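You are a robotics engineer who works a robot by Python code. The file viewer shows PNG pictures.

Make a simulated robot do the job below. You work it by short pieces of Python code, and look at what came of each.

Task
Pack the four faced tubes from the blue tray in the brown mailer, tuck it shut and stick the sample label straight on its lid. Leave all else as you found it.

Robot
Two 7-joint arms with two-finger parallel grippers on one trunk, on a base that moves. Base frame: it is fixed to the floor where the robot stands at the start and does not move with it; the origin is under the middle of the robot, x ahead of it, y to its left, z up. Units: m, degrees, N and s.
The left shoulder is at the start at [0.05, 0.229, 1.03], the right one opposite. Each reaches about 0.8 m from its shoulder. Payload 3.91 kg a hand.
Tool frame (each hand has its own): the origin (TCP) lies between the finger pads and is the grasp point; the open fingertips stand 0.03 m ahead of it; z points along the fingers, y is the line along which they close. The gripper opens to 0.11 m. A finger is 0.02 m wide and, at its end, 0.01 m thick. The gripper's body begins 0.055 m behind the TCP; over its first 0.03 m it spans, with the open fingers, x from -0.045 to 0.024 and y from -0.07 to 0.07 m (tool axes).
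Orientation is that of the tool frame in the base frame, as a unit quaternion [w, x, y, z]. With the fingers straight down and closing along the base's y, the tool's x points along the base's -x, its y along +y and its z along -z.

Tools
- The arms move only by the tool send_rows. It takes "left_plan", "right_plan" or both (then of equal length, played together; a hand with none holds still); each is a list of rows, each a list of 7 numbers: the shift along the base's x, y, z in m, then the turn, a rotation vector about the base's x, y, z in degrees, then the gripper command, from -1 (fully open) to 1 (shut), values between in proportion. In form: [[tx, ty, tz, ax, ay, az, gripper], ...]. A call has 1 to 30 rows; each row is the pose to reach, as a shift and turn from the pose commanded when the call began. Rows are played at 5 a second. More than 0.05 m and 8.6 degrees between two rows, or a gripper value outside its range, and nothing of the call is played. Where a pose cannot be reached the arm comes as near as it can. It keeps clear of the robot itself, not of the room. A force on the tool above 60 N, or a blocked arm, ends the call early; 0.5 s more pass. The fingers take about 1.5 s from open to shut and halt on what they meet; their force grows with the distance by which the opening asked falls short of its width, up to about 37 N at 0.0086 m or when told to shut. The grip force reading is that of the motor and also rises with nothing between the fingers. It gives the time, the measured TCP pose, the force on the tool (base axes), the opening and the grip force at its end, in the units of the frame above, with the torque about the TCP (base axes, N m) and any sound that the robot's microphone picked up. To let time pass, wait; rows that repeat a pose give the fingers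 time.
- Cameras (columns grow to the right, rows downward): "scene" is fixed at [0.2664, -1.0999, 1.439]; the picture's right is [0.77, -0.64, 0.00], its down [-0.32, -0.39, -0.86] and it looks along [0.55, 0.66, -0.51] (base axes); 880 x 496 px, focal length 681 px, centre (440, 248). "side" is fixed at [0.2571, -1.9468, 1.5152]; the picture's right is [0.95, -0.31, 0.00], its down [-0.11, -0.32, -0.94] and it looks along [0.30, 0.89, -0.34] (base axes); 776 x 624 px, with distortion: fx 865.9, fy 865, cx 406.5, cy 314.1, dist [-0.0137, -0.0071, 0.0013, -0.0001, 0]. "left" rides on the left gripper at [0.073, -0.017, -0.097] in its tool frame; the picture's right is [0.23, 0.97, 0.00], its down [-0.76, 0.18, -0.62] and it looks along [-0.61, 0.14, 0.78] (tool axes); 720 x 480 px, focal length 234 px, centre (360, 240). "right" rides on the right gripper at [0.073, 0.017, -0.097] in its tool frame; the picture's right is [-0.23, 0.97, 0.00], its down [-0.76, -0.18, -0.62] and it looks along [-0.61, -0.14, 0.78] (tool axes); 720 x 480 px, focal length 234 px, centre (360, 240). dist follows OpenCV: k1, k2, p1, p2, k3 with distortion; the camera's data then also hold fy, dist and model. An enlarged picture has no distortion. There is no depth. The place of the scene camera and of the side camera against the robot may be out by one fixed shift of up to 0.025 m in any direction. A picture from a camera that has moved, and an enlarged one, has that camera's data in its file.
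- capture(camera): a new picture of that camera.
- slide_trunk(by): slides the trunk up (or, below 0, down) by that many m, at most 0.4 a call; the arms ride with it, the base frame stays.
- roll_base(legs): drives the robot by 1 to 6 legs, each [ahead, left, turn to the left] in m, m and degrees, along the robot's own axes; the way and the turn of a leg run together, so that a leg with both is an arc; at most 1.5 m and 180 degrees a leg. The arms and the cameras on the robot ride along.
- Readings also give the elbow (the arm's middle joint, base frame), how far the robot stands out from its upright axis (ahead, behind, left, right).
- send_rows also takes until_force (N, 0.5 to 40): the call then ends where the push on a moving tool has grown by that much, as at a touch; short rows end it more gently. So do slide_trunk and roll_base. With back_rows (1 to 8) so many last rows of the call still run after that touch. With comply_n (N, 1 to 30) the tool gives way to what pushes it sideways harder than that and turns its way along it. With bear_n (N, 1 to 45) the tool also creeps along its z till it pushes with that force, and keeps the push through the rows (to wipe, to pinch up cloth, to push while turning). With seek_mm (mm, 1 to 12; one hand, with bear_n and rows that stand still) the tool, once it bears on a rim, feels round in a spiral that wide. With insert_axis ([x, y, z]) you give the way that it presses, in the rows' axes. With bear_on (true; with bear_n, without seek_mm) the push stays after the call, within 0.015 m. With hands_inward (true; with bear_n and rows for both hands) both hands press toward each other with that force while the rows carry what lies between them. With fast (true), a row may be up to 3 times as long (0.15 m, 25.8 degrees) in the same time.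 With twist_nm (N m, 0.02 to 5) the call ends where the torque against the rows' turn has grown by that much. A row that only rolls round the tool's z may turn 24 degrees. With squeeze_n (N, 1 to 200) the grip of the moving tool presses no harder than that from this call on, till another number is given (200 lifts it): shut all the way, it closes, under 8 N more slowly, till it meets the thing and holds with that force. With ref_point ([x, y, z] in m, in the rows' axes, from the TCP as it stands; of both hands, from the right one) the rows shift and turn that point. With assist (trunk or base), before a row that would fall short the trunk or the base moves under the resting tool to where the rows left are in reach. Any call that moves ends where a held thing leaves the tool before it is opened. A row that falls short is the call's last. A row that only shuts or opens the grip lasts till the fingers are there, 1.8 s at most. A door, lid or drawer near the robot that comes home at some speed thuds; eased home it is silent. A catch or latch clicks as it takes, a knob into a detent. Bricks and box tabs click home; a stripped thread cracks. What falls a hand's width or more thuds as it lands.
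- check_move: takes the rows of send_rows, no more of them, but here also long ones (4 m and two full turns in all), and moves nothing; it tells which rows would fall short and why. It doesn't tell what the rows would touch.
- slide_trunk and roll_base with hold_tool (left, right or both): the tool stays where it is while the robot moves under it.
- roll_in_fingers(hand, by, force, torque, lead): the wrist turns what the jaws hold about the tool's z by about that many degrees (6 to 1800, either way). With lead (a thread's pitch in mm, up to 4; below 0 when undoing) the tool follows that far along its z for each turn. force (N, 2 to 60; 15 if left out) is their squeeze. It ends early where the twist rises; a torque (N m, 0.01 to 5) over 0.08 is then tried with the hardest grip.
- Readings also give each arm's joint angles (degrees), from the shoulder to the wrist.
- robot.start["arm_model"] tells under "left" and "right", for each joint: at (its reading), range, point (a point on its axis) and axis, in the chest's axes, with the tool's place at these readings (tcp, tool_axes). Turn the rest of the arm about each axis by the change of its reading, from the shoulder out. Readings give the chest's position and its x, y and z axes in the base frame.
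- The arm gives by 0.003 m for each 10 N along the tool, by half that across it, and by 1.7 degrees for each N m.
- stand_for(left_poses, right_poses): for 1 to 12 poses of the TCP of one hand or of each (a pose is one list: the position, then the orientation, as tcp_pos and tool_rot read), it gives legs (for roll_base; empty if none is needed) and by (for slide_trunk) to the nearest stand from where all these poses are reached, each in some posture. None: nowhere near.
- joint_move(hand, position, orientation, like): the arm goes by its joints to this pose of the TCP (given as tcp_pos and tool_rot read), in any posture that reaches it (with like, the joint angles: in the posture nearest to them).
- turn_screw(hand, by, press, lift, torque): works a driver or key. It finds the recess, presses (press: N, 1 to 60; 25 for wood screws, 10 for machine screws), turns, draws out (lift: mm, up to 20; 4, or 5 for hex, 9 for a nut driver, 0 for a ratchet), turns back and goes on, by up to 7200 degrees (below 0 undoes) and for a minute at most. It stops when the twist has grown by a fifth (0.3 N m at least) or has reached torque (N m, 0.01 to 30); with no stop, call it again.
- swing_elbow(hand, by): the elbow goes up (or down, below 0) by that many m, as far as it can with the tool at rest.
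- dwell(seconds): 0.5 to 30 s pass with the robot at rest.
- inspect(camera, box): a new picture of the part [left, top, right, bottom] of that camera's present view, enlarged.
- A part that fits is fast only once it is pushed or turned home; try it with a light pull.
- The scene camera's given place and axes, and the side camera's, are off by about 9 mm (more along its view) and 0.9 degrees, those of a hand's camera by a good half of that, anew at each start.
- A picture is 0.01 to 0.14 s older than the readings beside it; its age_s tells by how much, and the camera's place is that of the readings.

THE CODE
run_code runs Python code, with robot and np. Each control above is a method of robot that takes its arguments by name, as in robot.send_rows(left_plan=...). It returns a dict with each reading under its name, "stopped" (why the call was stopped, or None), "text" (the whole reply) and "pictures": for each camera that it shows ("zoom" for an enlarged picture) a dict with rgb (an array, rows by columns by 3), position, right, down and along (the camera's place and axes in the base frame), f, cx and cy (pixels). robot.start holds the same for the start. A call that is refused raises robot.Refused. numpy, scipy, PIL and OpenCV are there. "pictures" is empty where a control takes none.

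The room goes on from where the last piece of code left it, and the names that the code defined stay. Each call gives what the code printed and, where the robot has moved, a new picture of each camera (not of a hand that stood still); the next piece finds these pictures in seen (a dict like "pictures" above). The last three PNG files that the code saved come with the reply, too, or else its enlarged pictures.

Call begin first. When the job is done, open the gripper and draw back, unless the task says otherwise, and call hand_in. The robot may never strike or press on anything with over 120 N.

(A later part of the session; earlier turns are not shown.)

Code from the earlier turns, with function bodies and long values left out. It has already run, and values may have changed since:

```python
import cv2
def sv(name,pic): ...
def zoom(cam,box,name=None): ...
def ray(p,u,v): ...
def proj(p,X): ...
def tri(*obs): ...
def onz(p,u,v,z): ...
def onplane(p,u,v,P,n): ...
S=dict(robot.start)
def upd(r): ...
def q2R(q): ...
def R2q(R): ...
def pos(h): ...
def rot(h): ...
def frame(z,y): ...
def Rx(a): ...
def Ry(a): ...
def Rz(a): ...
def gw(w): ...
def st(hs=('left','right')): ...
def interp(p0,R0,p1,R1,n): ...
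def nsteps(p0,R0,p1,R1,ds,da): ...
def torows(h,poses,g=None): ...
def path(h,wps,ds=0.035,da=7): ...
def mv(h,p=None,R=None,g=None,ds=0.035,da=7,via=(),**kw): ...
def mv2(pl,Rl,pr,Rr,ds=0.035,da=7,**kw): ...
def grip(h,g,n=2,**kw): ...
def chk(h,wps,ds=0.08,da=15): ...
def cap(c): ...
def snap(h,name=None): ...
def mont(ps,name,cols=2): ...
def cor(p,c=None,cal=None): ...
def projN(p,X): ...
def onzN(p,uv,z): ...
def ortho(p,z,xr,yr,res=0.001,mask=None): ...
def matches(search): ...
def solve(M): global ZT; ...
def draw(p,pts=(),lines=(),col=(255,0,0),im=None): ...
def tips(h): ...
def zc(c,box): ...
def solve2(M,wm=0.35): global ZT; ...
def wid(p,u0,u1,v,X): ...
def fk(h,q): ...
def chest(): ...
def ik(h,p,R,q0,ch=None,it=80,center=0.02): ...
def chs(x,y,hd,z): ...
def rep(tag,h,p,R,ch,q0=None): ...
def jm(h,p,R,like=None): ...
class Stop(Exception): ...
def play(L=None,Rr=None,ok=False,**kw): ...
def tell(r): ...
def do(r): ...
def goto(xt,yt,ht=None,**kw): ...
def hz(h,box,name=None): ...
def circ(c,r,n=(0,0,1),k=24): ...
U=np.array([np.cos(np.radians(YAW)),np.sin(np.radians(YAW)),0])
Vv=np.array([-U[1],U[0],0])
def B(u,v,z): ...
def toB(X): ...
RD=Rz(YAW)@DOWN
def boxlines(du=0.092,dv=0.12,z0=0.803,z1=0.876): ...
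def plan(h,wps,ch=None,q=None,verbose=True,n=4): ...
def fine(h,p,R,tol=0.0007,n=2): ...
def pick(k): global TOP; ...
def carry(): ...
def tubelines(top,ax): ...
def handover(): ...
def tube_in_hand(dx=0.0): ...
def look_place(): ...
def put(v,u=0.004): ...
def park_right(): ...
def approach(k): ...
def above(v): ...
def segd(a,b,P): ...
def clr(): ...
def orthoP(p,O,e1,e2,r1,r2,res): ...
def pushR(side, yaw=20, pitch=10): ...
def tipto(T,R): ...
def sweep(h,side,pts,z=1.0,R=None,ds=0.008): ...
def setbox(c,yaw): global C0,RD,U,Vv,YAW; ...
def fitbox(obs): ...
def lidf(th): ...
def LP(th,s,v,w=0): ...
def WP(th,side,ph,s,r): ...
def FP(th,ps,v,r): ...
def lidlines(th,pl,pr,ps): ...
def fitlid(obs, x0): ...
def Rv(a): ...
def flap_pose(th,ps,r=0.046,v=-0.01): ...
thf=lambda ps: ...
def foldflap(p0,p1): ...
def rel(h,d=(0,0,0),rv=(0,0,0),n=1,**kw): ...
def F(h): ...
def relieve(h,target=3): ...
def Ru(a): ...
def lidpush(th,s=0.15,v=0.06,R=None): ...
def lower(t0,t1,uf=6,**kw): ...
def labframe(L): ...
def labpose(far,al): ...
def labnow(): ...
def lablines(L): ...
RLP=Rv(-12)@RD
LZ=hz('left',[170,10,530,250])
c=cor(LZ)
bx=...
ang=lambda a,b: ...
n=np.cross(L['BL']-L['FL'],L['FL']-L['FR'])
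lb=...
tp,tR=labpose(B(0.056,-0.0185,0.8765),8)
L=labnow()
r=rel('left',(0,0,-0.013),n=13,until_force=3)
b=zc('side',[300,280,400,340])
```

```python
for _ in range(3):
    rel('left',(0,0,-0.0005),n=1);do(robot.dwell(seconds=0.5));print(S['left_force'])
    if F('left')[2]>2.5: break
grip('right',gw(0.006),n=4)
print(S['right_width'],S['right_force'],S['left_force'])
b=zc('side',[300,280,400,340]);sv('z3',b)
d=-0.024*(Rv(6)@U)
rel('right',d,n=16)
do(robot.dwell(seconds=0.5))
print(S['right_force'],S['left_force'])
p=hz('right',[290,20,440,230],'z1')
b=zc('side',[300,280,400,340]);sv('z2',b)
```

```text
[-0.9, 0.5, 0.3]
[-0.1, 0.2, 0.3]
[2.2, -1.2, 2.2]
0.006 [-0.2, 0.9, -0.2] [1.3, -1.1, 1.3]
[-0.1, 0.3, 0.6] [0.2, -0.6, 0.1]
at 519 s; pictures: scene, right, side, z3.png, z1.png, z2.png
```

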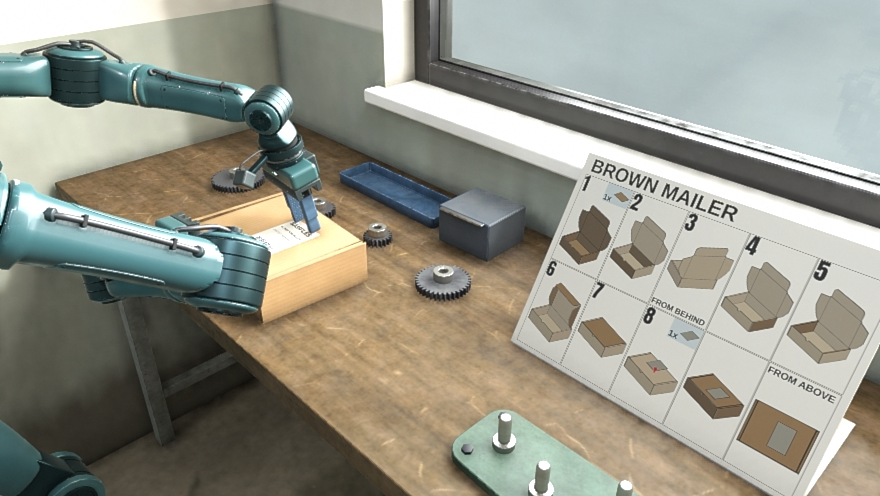

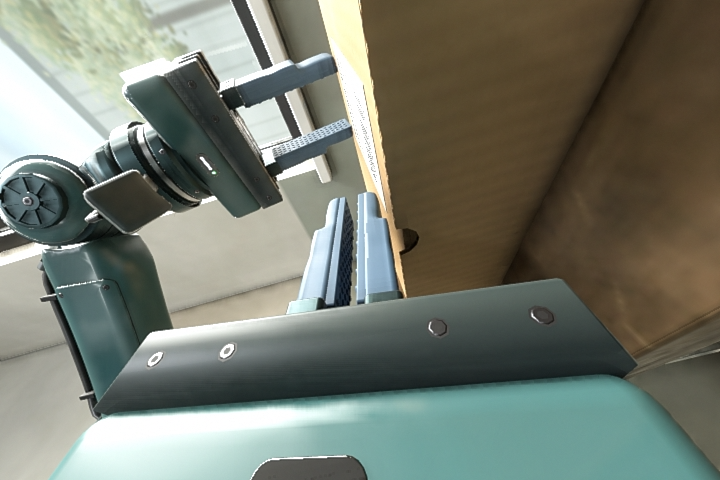

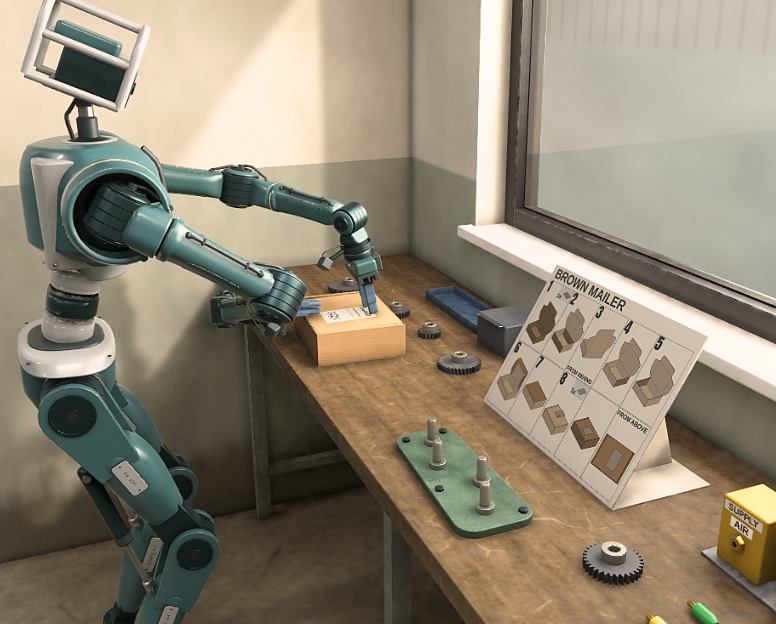

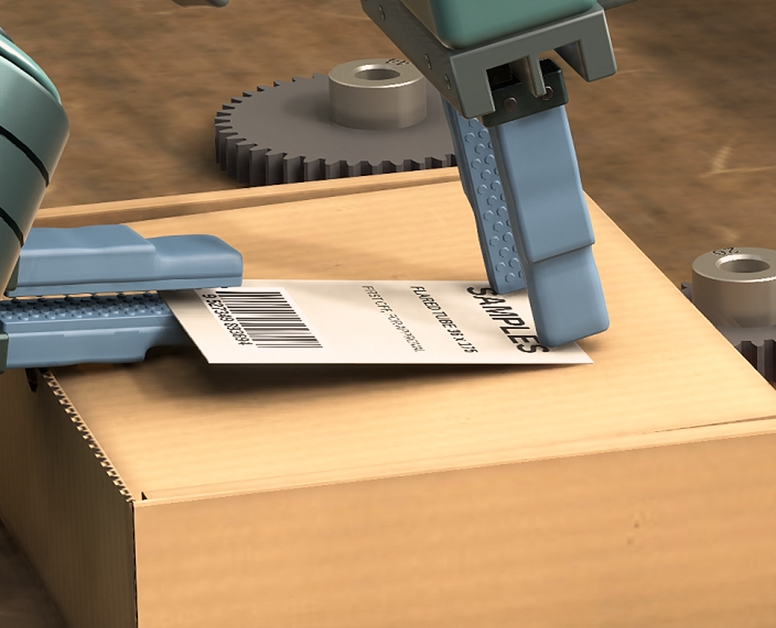

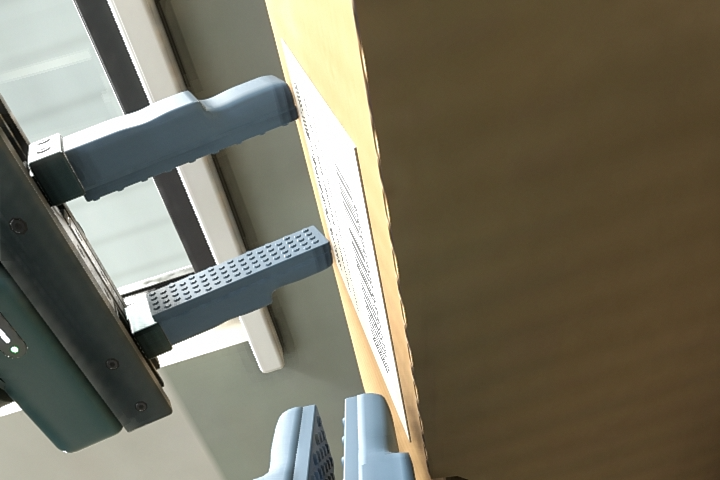

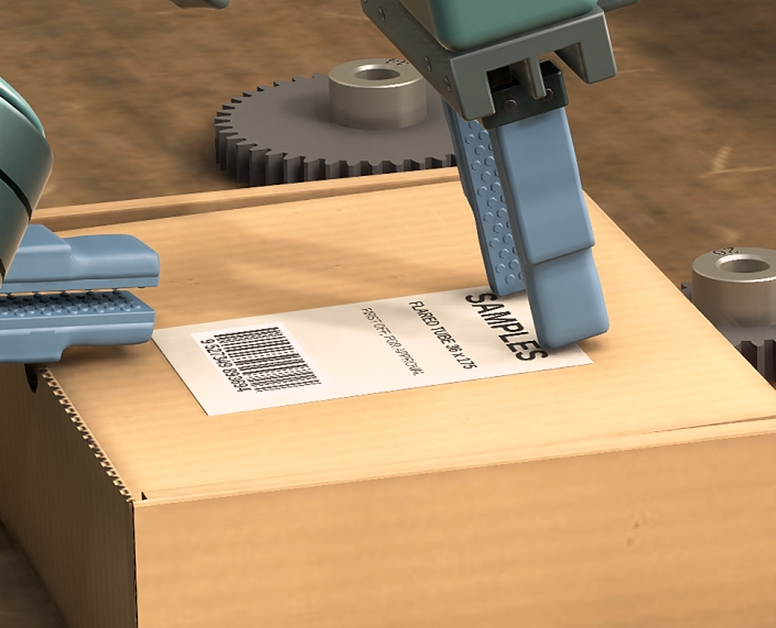

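```python
mv('right',pos('right')+[-0.02,-0.01,0.05],None,ds=0.015)
mv('right',[0.62,-0.36,1.0],Rz(15)@rot('right'),ds=0.03)
rel('left',(0,0,0.02),n=5)
mv('left',B(-0.02,0.0,1.04),Rz(-5)@RD,g=-1)
do(robot.dwell(seconds=0.5))
LZ=hz('left',[170,0,530,240]);sv('z1',LZ)
sv('z2',orthoP(cor(LZ),B(0,0,0.874),-Vv,Rv(-2)@U,(-0.15,0.15),(-0.11,0.11),0.0004))
```

```text
at 525 s; pictures: scene, right, left, side, z1.png, z2.png
```

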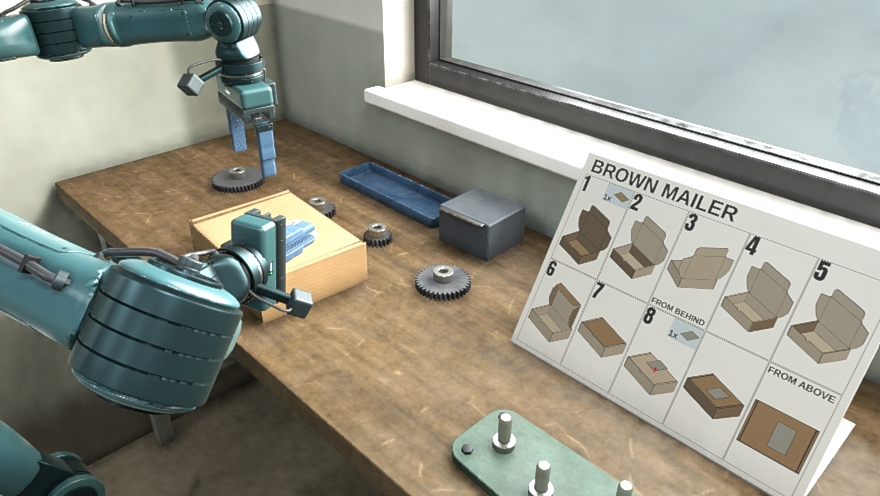

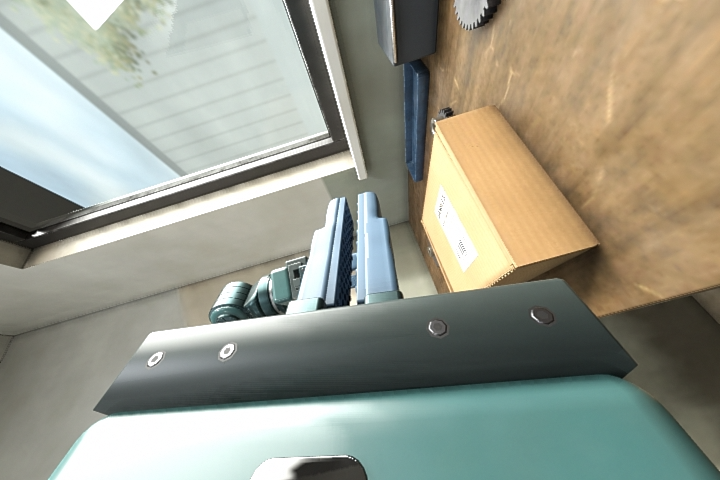

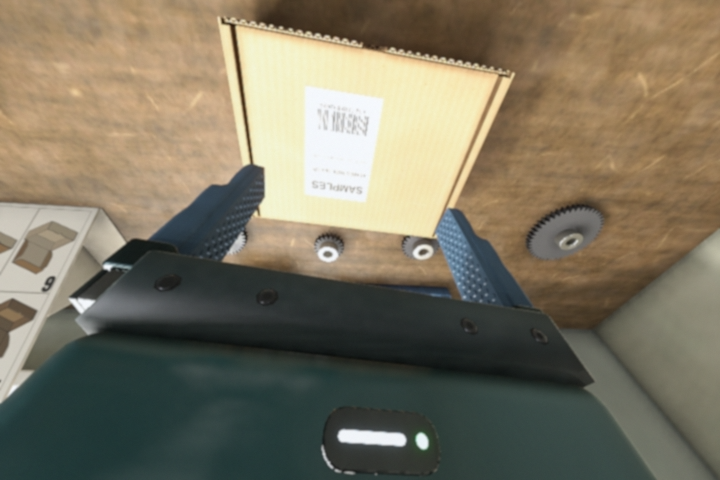

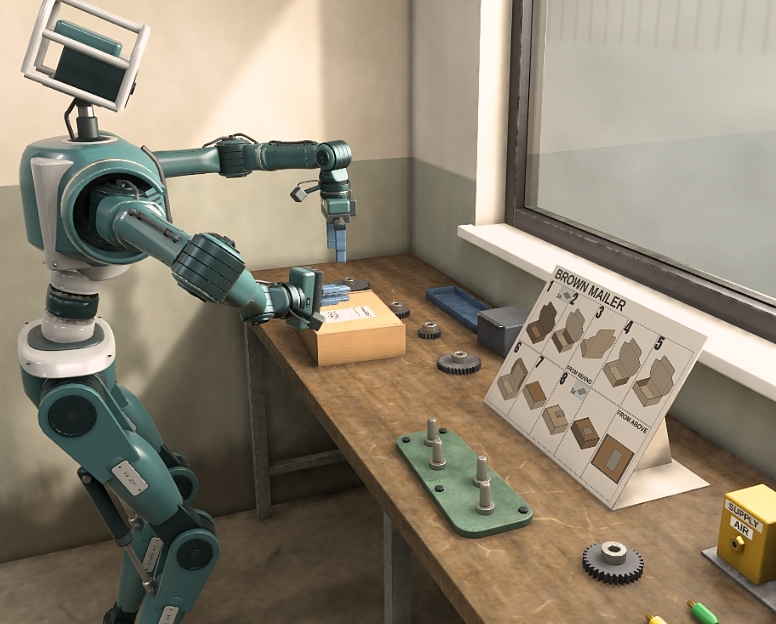

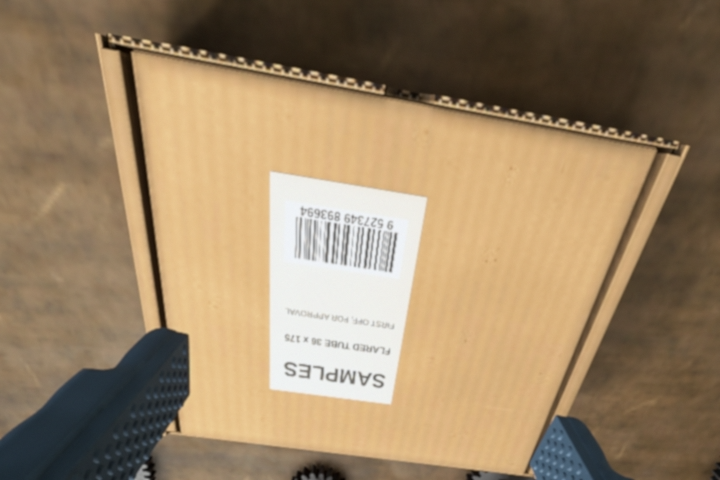

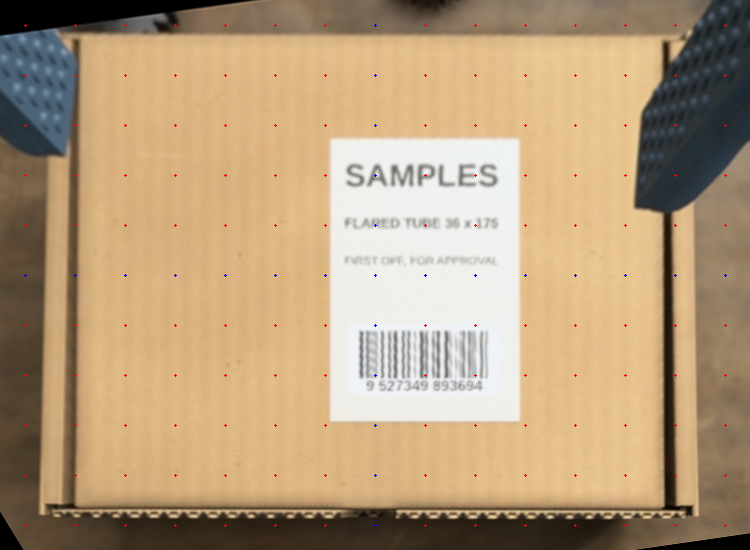

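```python
RPR=Rv(-2)@RD
def press(u,v,w):
    z=0.874+0.04*u
    mv('left',tipto(B(u,v,z+0.012),RPR),RPR,g=gw(w),ds=0.025);fine('left',tipto(B(u,v,z+0.008),RPR),RPR,tol=0.002,n=1)
    r=rel('left',(0,0,-0.014),n=14,until_force=8)
    assert r['stopped']
    for _ in range(3):
        do(robot.dwell(seconds=0.5));f=F('left')[2]
        if f>8: break
        rel('left',(0,0,-(10-f)*0.00028),n=1)
    do(robot.dwell(seconds=1.2))
    print((u,v),toB(pos('left')+0.03*rot('left')[:,2]),S['left_force'])
    rel('left',(0,0,0.016),n=3)
press(-0.002,-0.02,0.004)
press(0.040,-0.02,0.046)
press(-0.002,-0.02,0.046)
press(-0.044,-0.02,0.046)
mv('left',B(-0.02,0.0,1.04),Rz(-5)@RD,g=-1,via=[(pos('left')+[0,0,0.04],None)])
do(robot.dwell(seconds=1))
LZ=hz('left',[170,0,530,240])
sv('z2',orthoP(cor(LZ),B(0,0,0.874),-Vv,Rv(-2)@U,(-0.15,0.15),(-0.11,0.11),0.0004))
```

```text
>> stopped in row 14 (left hand): the force on the tool changed by as much as was asked; the commanded pose now lies on the row's line, as far along as the tool got
(-0.002, -0.02) [-0.0004 -0.0209  0.8739] [-0.8, 0.9, 7.1]
  >> stopped in row 14 (left hand): the force on the tool changed by as much as was asked; the commanded pose now lies on the row's line, as far along as the tool got
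(0.04, -0.02) [ 0.0402 -0.0186  0.875 ] [1.1, 2.0, 7.5]
  >> stopped in row 14 (left hand): the force on the tool changed by as much as was asked; the commanded pose now lies on the row's line, as far along as the tool got
(-0.002, -0.02) [-0.0028 -0.0233  0.874 ] [-0.8, -0.9, 8.5]
  >> stopped in row 14 (left hand): the force on the tool changed by as much as was asked; the commanded pose now lies on the row's line, as far along as the tool got
(-0.044, -0.02) [-0.0436 -0.0185  0.8726] [0.3, 2.3, 9.4]
at 566 s; pictures: scene, side, z2.png
```

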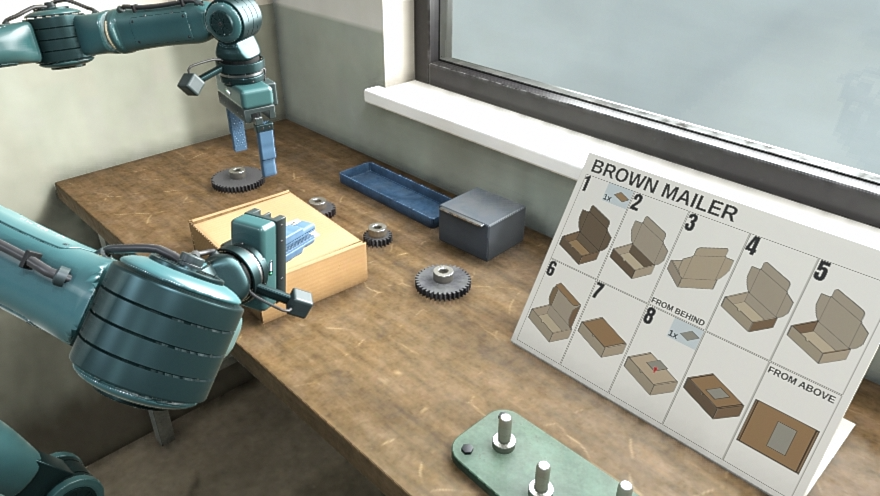

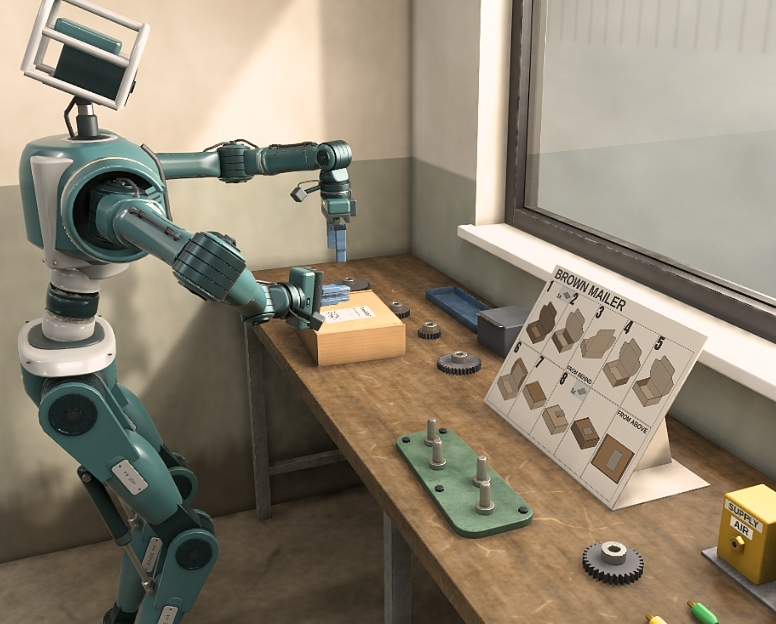

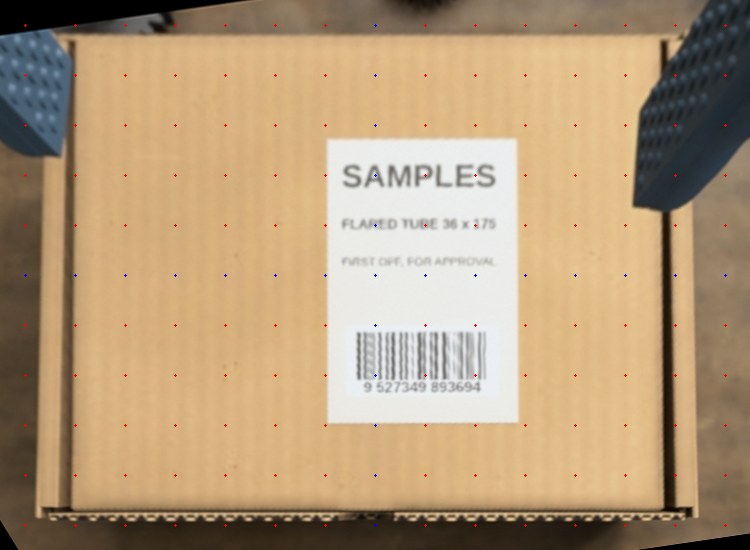

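```python
b0=zc('side',[300,280,400,340])
mv('left',tipto(B(-0.01,-0.02,0.886),RPR),RPR,g=gw(0.004),ds=0.025);fine('left',tipto(B(-0.01,-0.02,0.881),RPR),RPR,tol=0.002,n=1)
r=rel('left',(0,0,-0.012),n=12,until_force=4)
do(robot.dwell(seconds=0.5));print(S['left_force'],toB(pos('left')))
if F('left')[2]<2.5: rel('left',(0,0,-0.0008));do(robot.dwell(seconds=0.5));print(S['left_force'])
for k in range(3):
    rel('left',0.002*(Rv(-2)@U),n=3);print(S['left_force'],toB(pos('left')))
rel('left',(0,0,0.02),n=4)
mv('left',B(-0.02,0.0,1.04),Rz(-5)@RD,g=-1,via=[(pos('left')+[0,0,0.04],None)])
do(robot.dwell(seconds=1))
b1=zc('side',[300,280,400,340])
sv('z1',np.dstack([cv2.cvtColor(b0['rgb'],cv2.COLOR_RGB2GRAY)]+[cv2.cvtColor(b1['rgb'],cv2.COLOR_RGB2GRAY)]*2))
LZ=hz('left',[170,0,530,240])
sv('z2',orthoP(cor(LZ),B(0,0,0.874),-Vv,Rv(-2)@U,(-0.15,0.15),(-0.11,0.11),0.0004))
```

```text
>> stopped in row 12 (left hand): the force on the tool changed by as much as was asked; the commanded pose now lies on the row's line, as far along as the tool got
[-0.4, 0.4, -0.6] [-0.0127 -0.0176  0.903 ]
[0.4, -0.2, 3.4]
[-2.3, 0.4, 2.5] [-0.01   -0.0197  0.9033]
[-2.2, -0.4, 2.7] [-0.0082 -0.0188  0.9038]
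[-1.3, -1.3, 3.1] [-0.0075 -0.0192  0.9027]
at 580 s; pictures: scene, side, z1.png, z2.png
```

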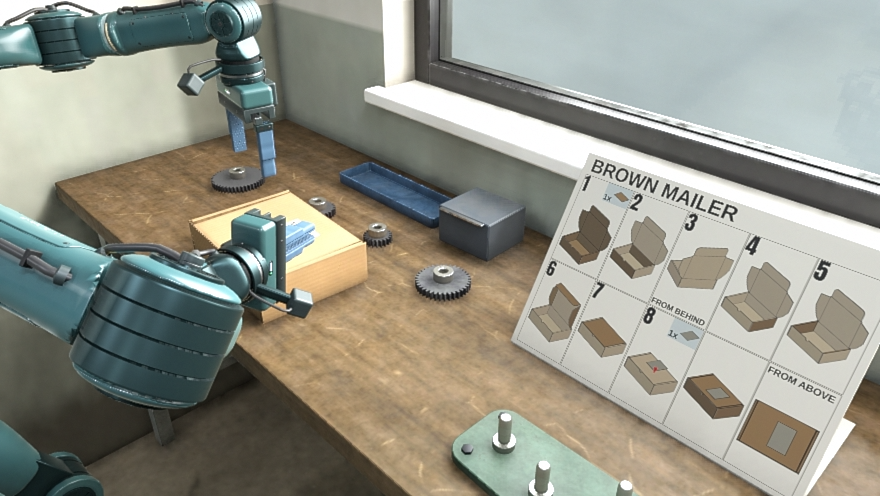

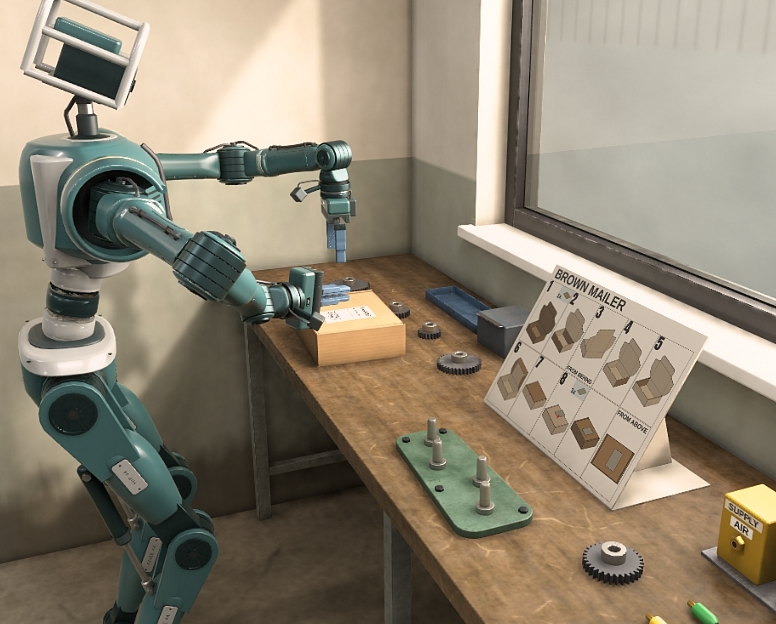

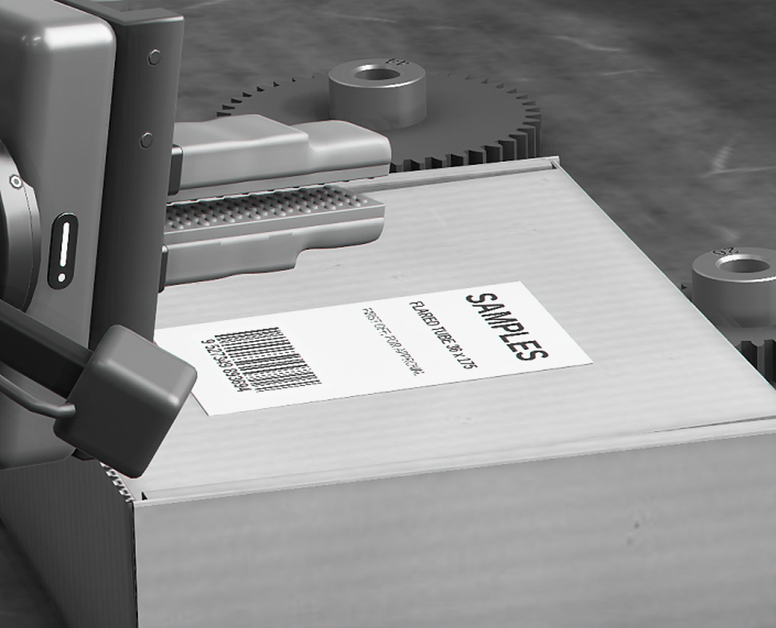

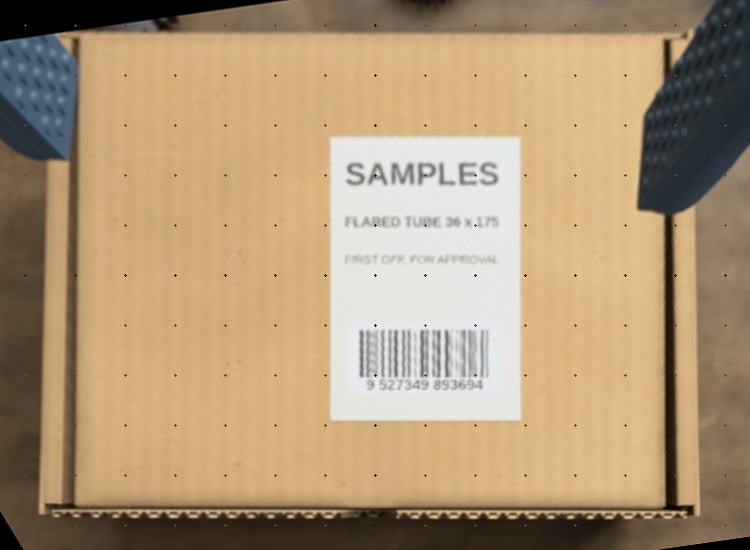

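```python
grip('right',-1.0,n=3)
do(robot.slide_trunk(by=0.04))
do(robot.roll_base(legs=[[-0.22,0,0]]))
do(robot.dwell(seconds=3))
st()
a=zc('scene',[170,130,560,330]);sv('z1',a)
s0=robot.start['pictures']['scene']['rgb'];s1=cap('scene')['rgb']
sv('z2',np.dstack([cv2.cvtColor(s0,cv2.COLOR_RGB2GRAY)]+[cv2.cvtColor(s1,cv2.COLOR_RGB2GRAY)]*2))
```

```text
left p [ 0.4566 -0.138   1.0794] z [-0.004 -0.002 -1.   ] y [ 0.076  0.997 -0.002] F [-0.5, 0.1, -0.4] T [-0.01, 0.0, 0.0] w 0.11 gf 0.1 
   q [85.8, 10.9, -77.7, 72.8, 82.8, -99.7, 51.4] el [0.2734, 0.0953, 1.2233]
right p [ 0.397  -0.3811  1.0379] z [ 0.878  0.46  -0.134] y [-0.135 -0.032 -0.99 ] F [-0.7, 0.1, -0.2] T [-0.02, 0.02, -0.01] w 0.11 gf 0.1 
   q [78.3, 74.7, -120.3, 132.6, -49.1, -46.2, 32.1] el [0.1321, -0.7127, 1.2089]
t 587.8 stopped None base [-0.059, -0.2051, 5.0] chest [-0.059, -0.2043, 1.239]
at 588 s; pictures: scene, right, left, side, z1.png, z2.png
```

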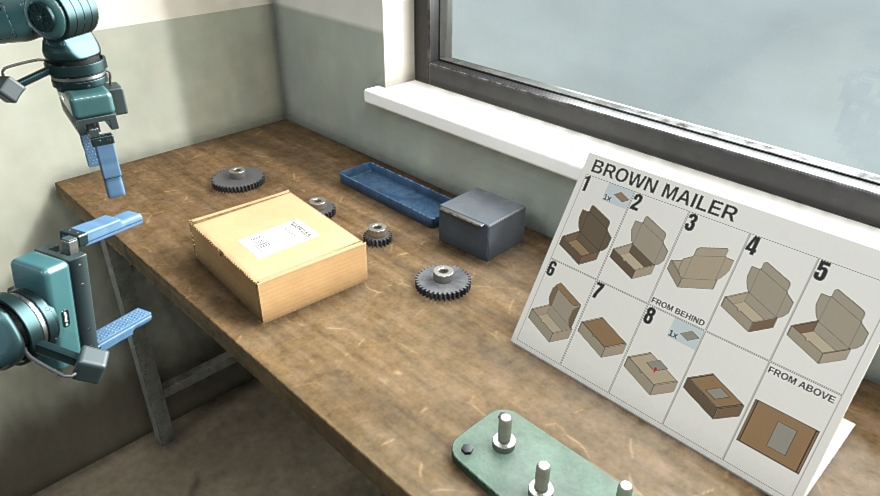

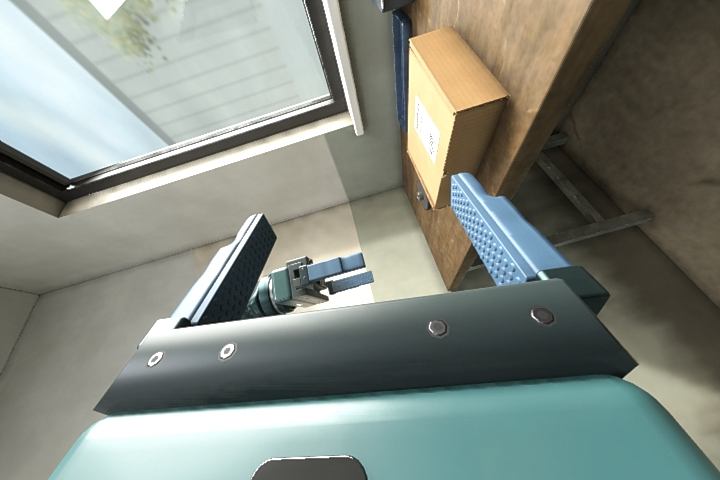

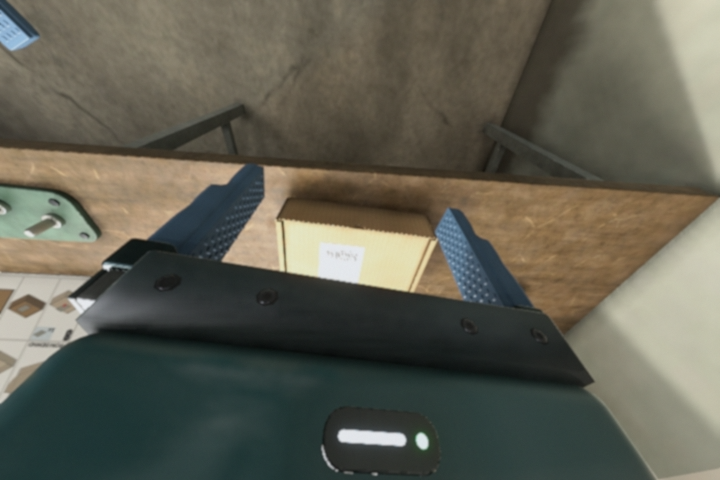

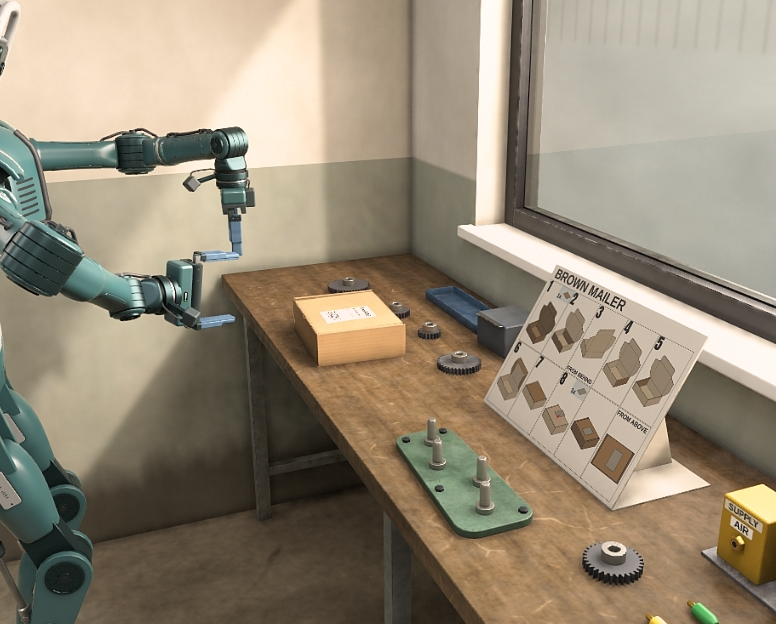

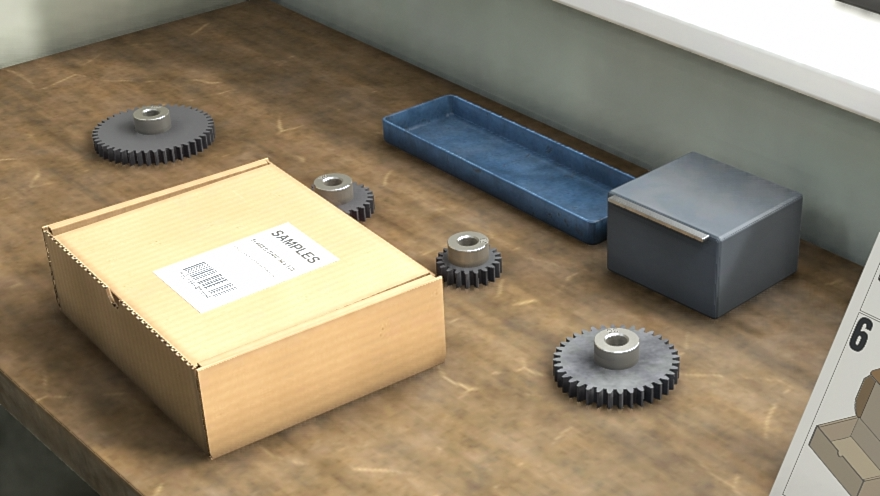

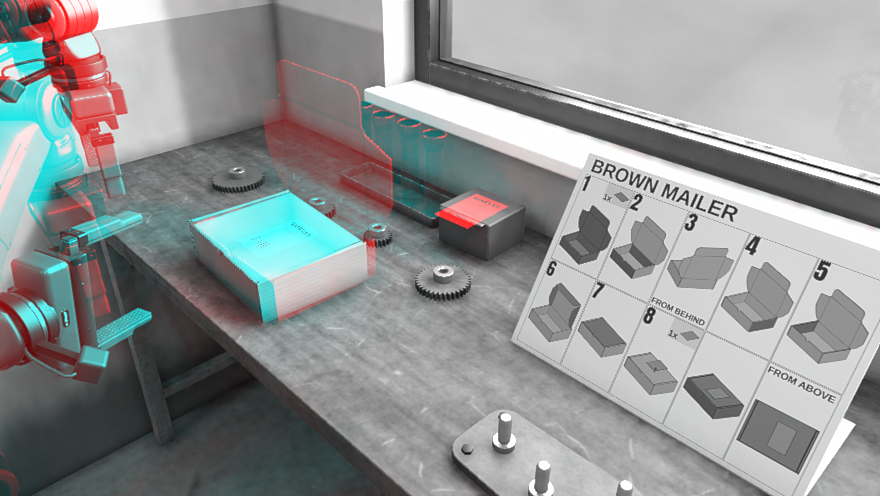

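Request:
hand_in()

```text
Handed in.
```

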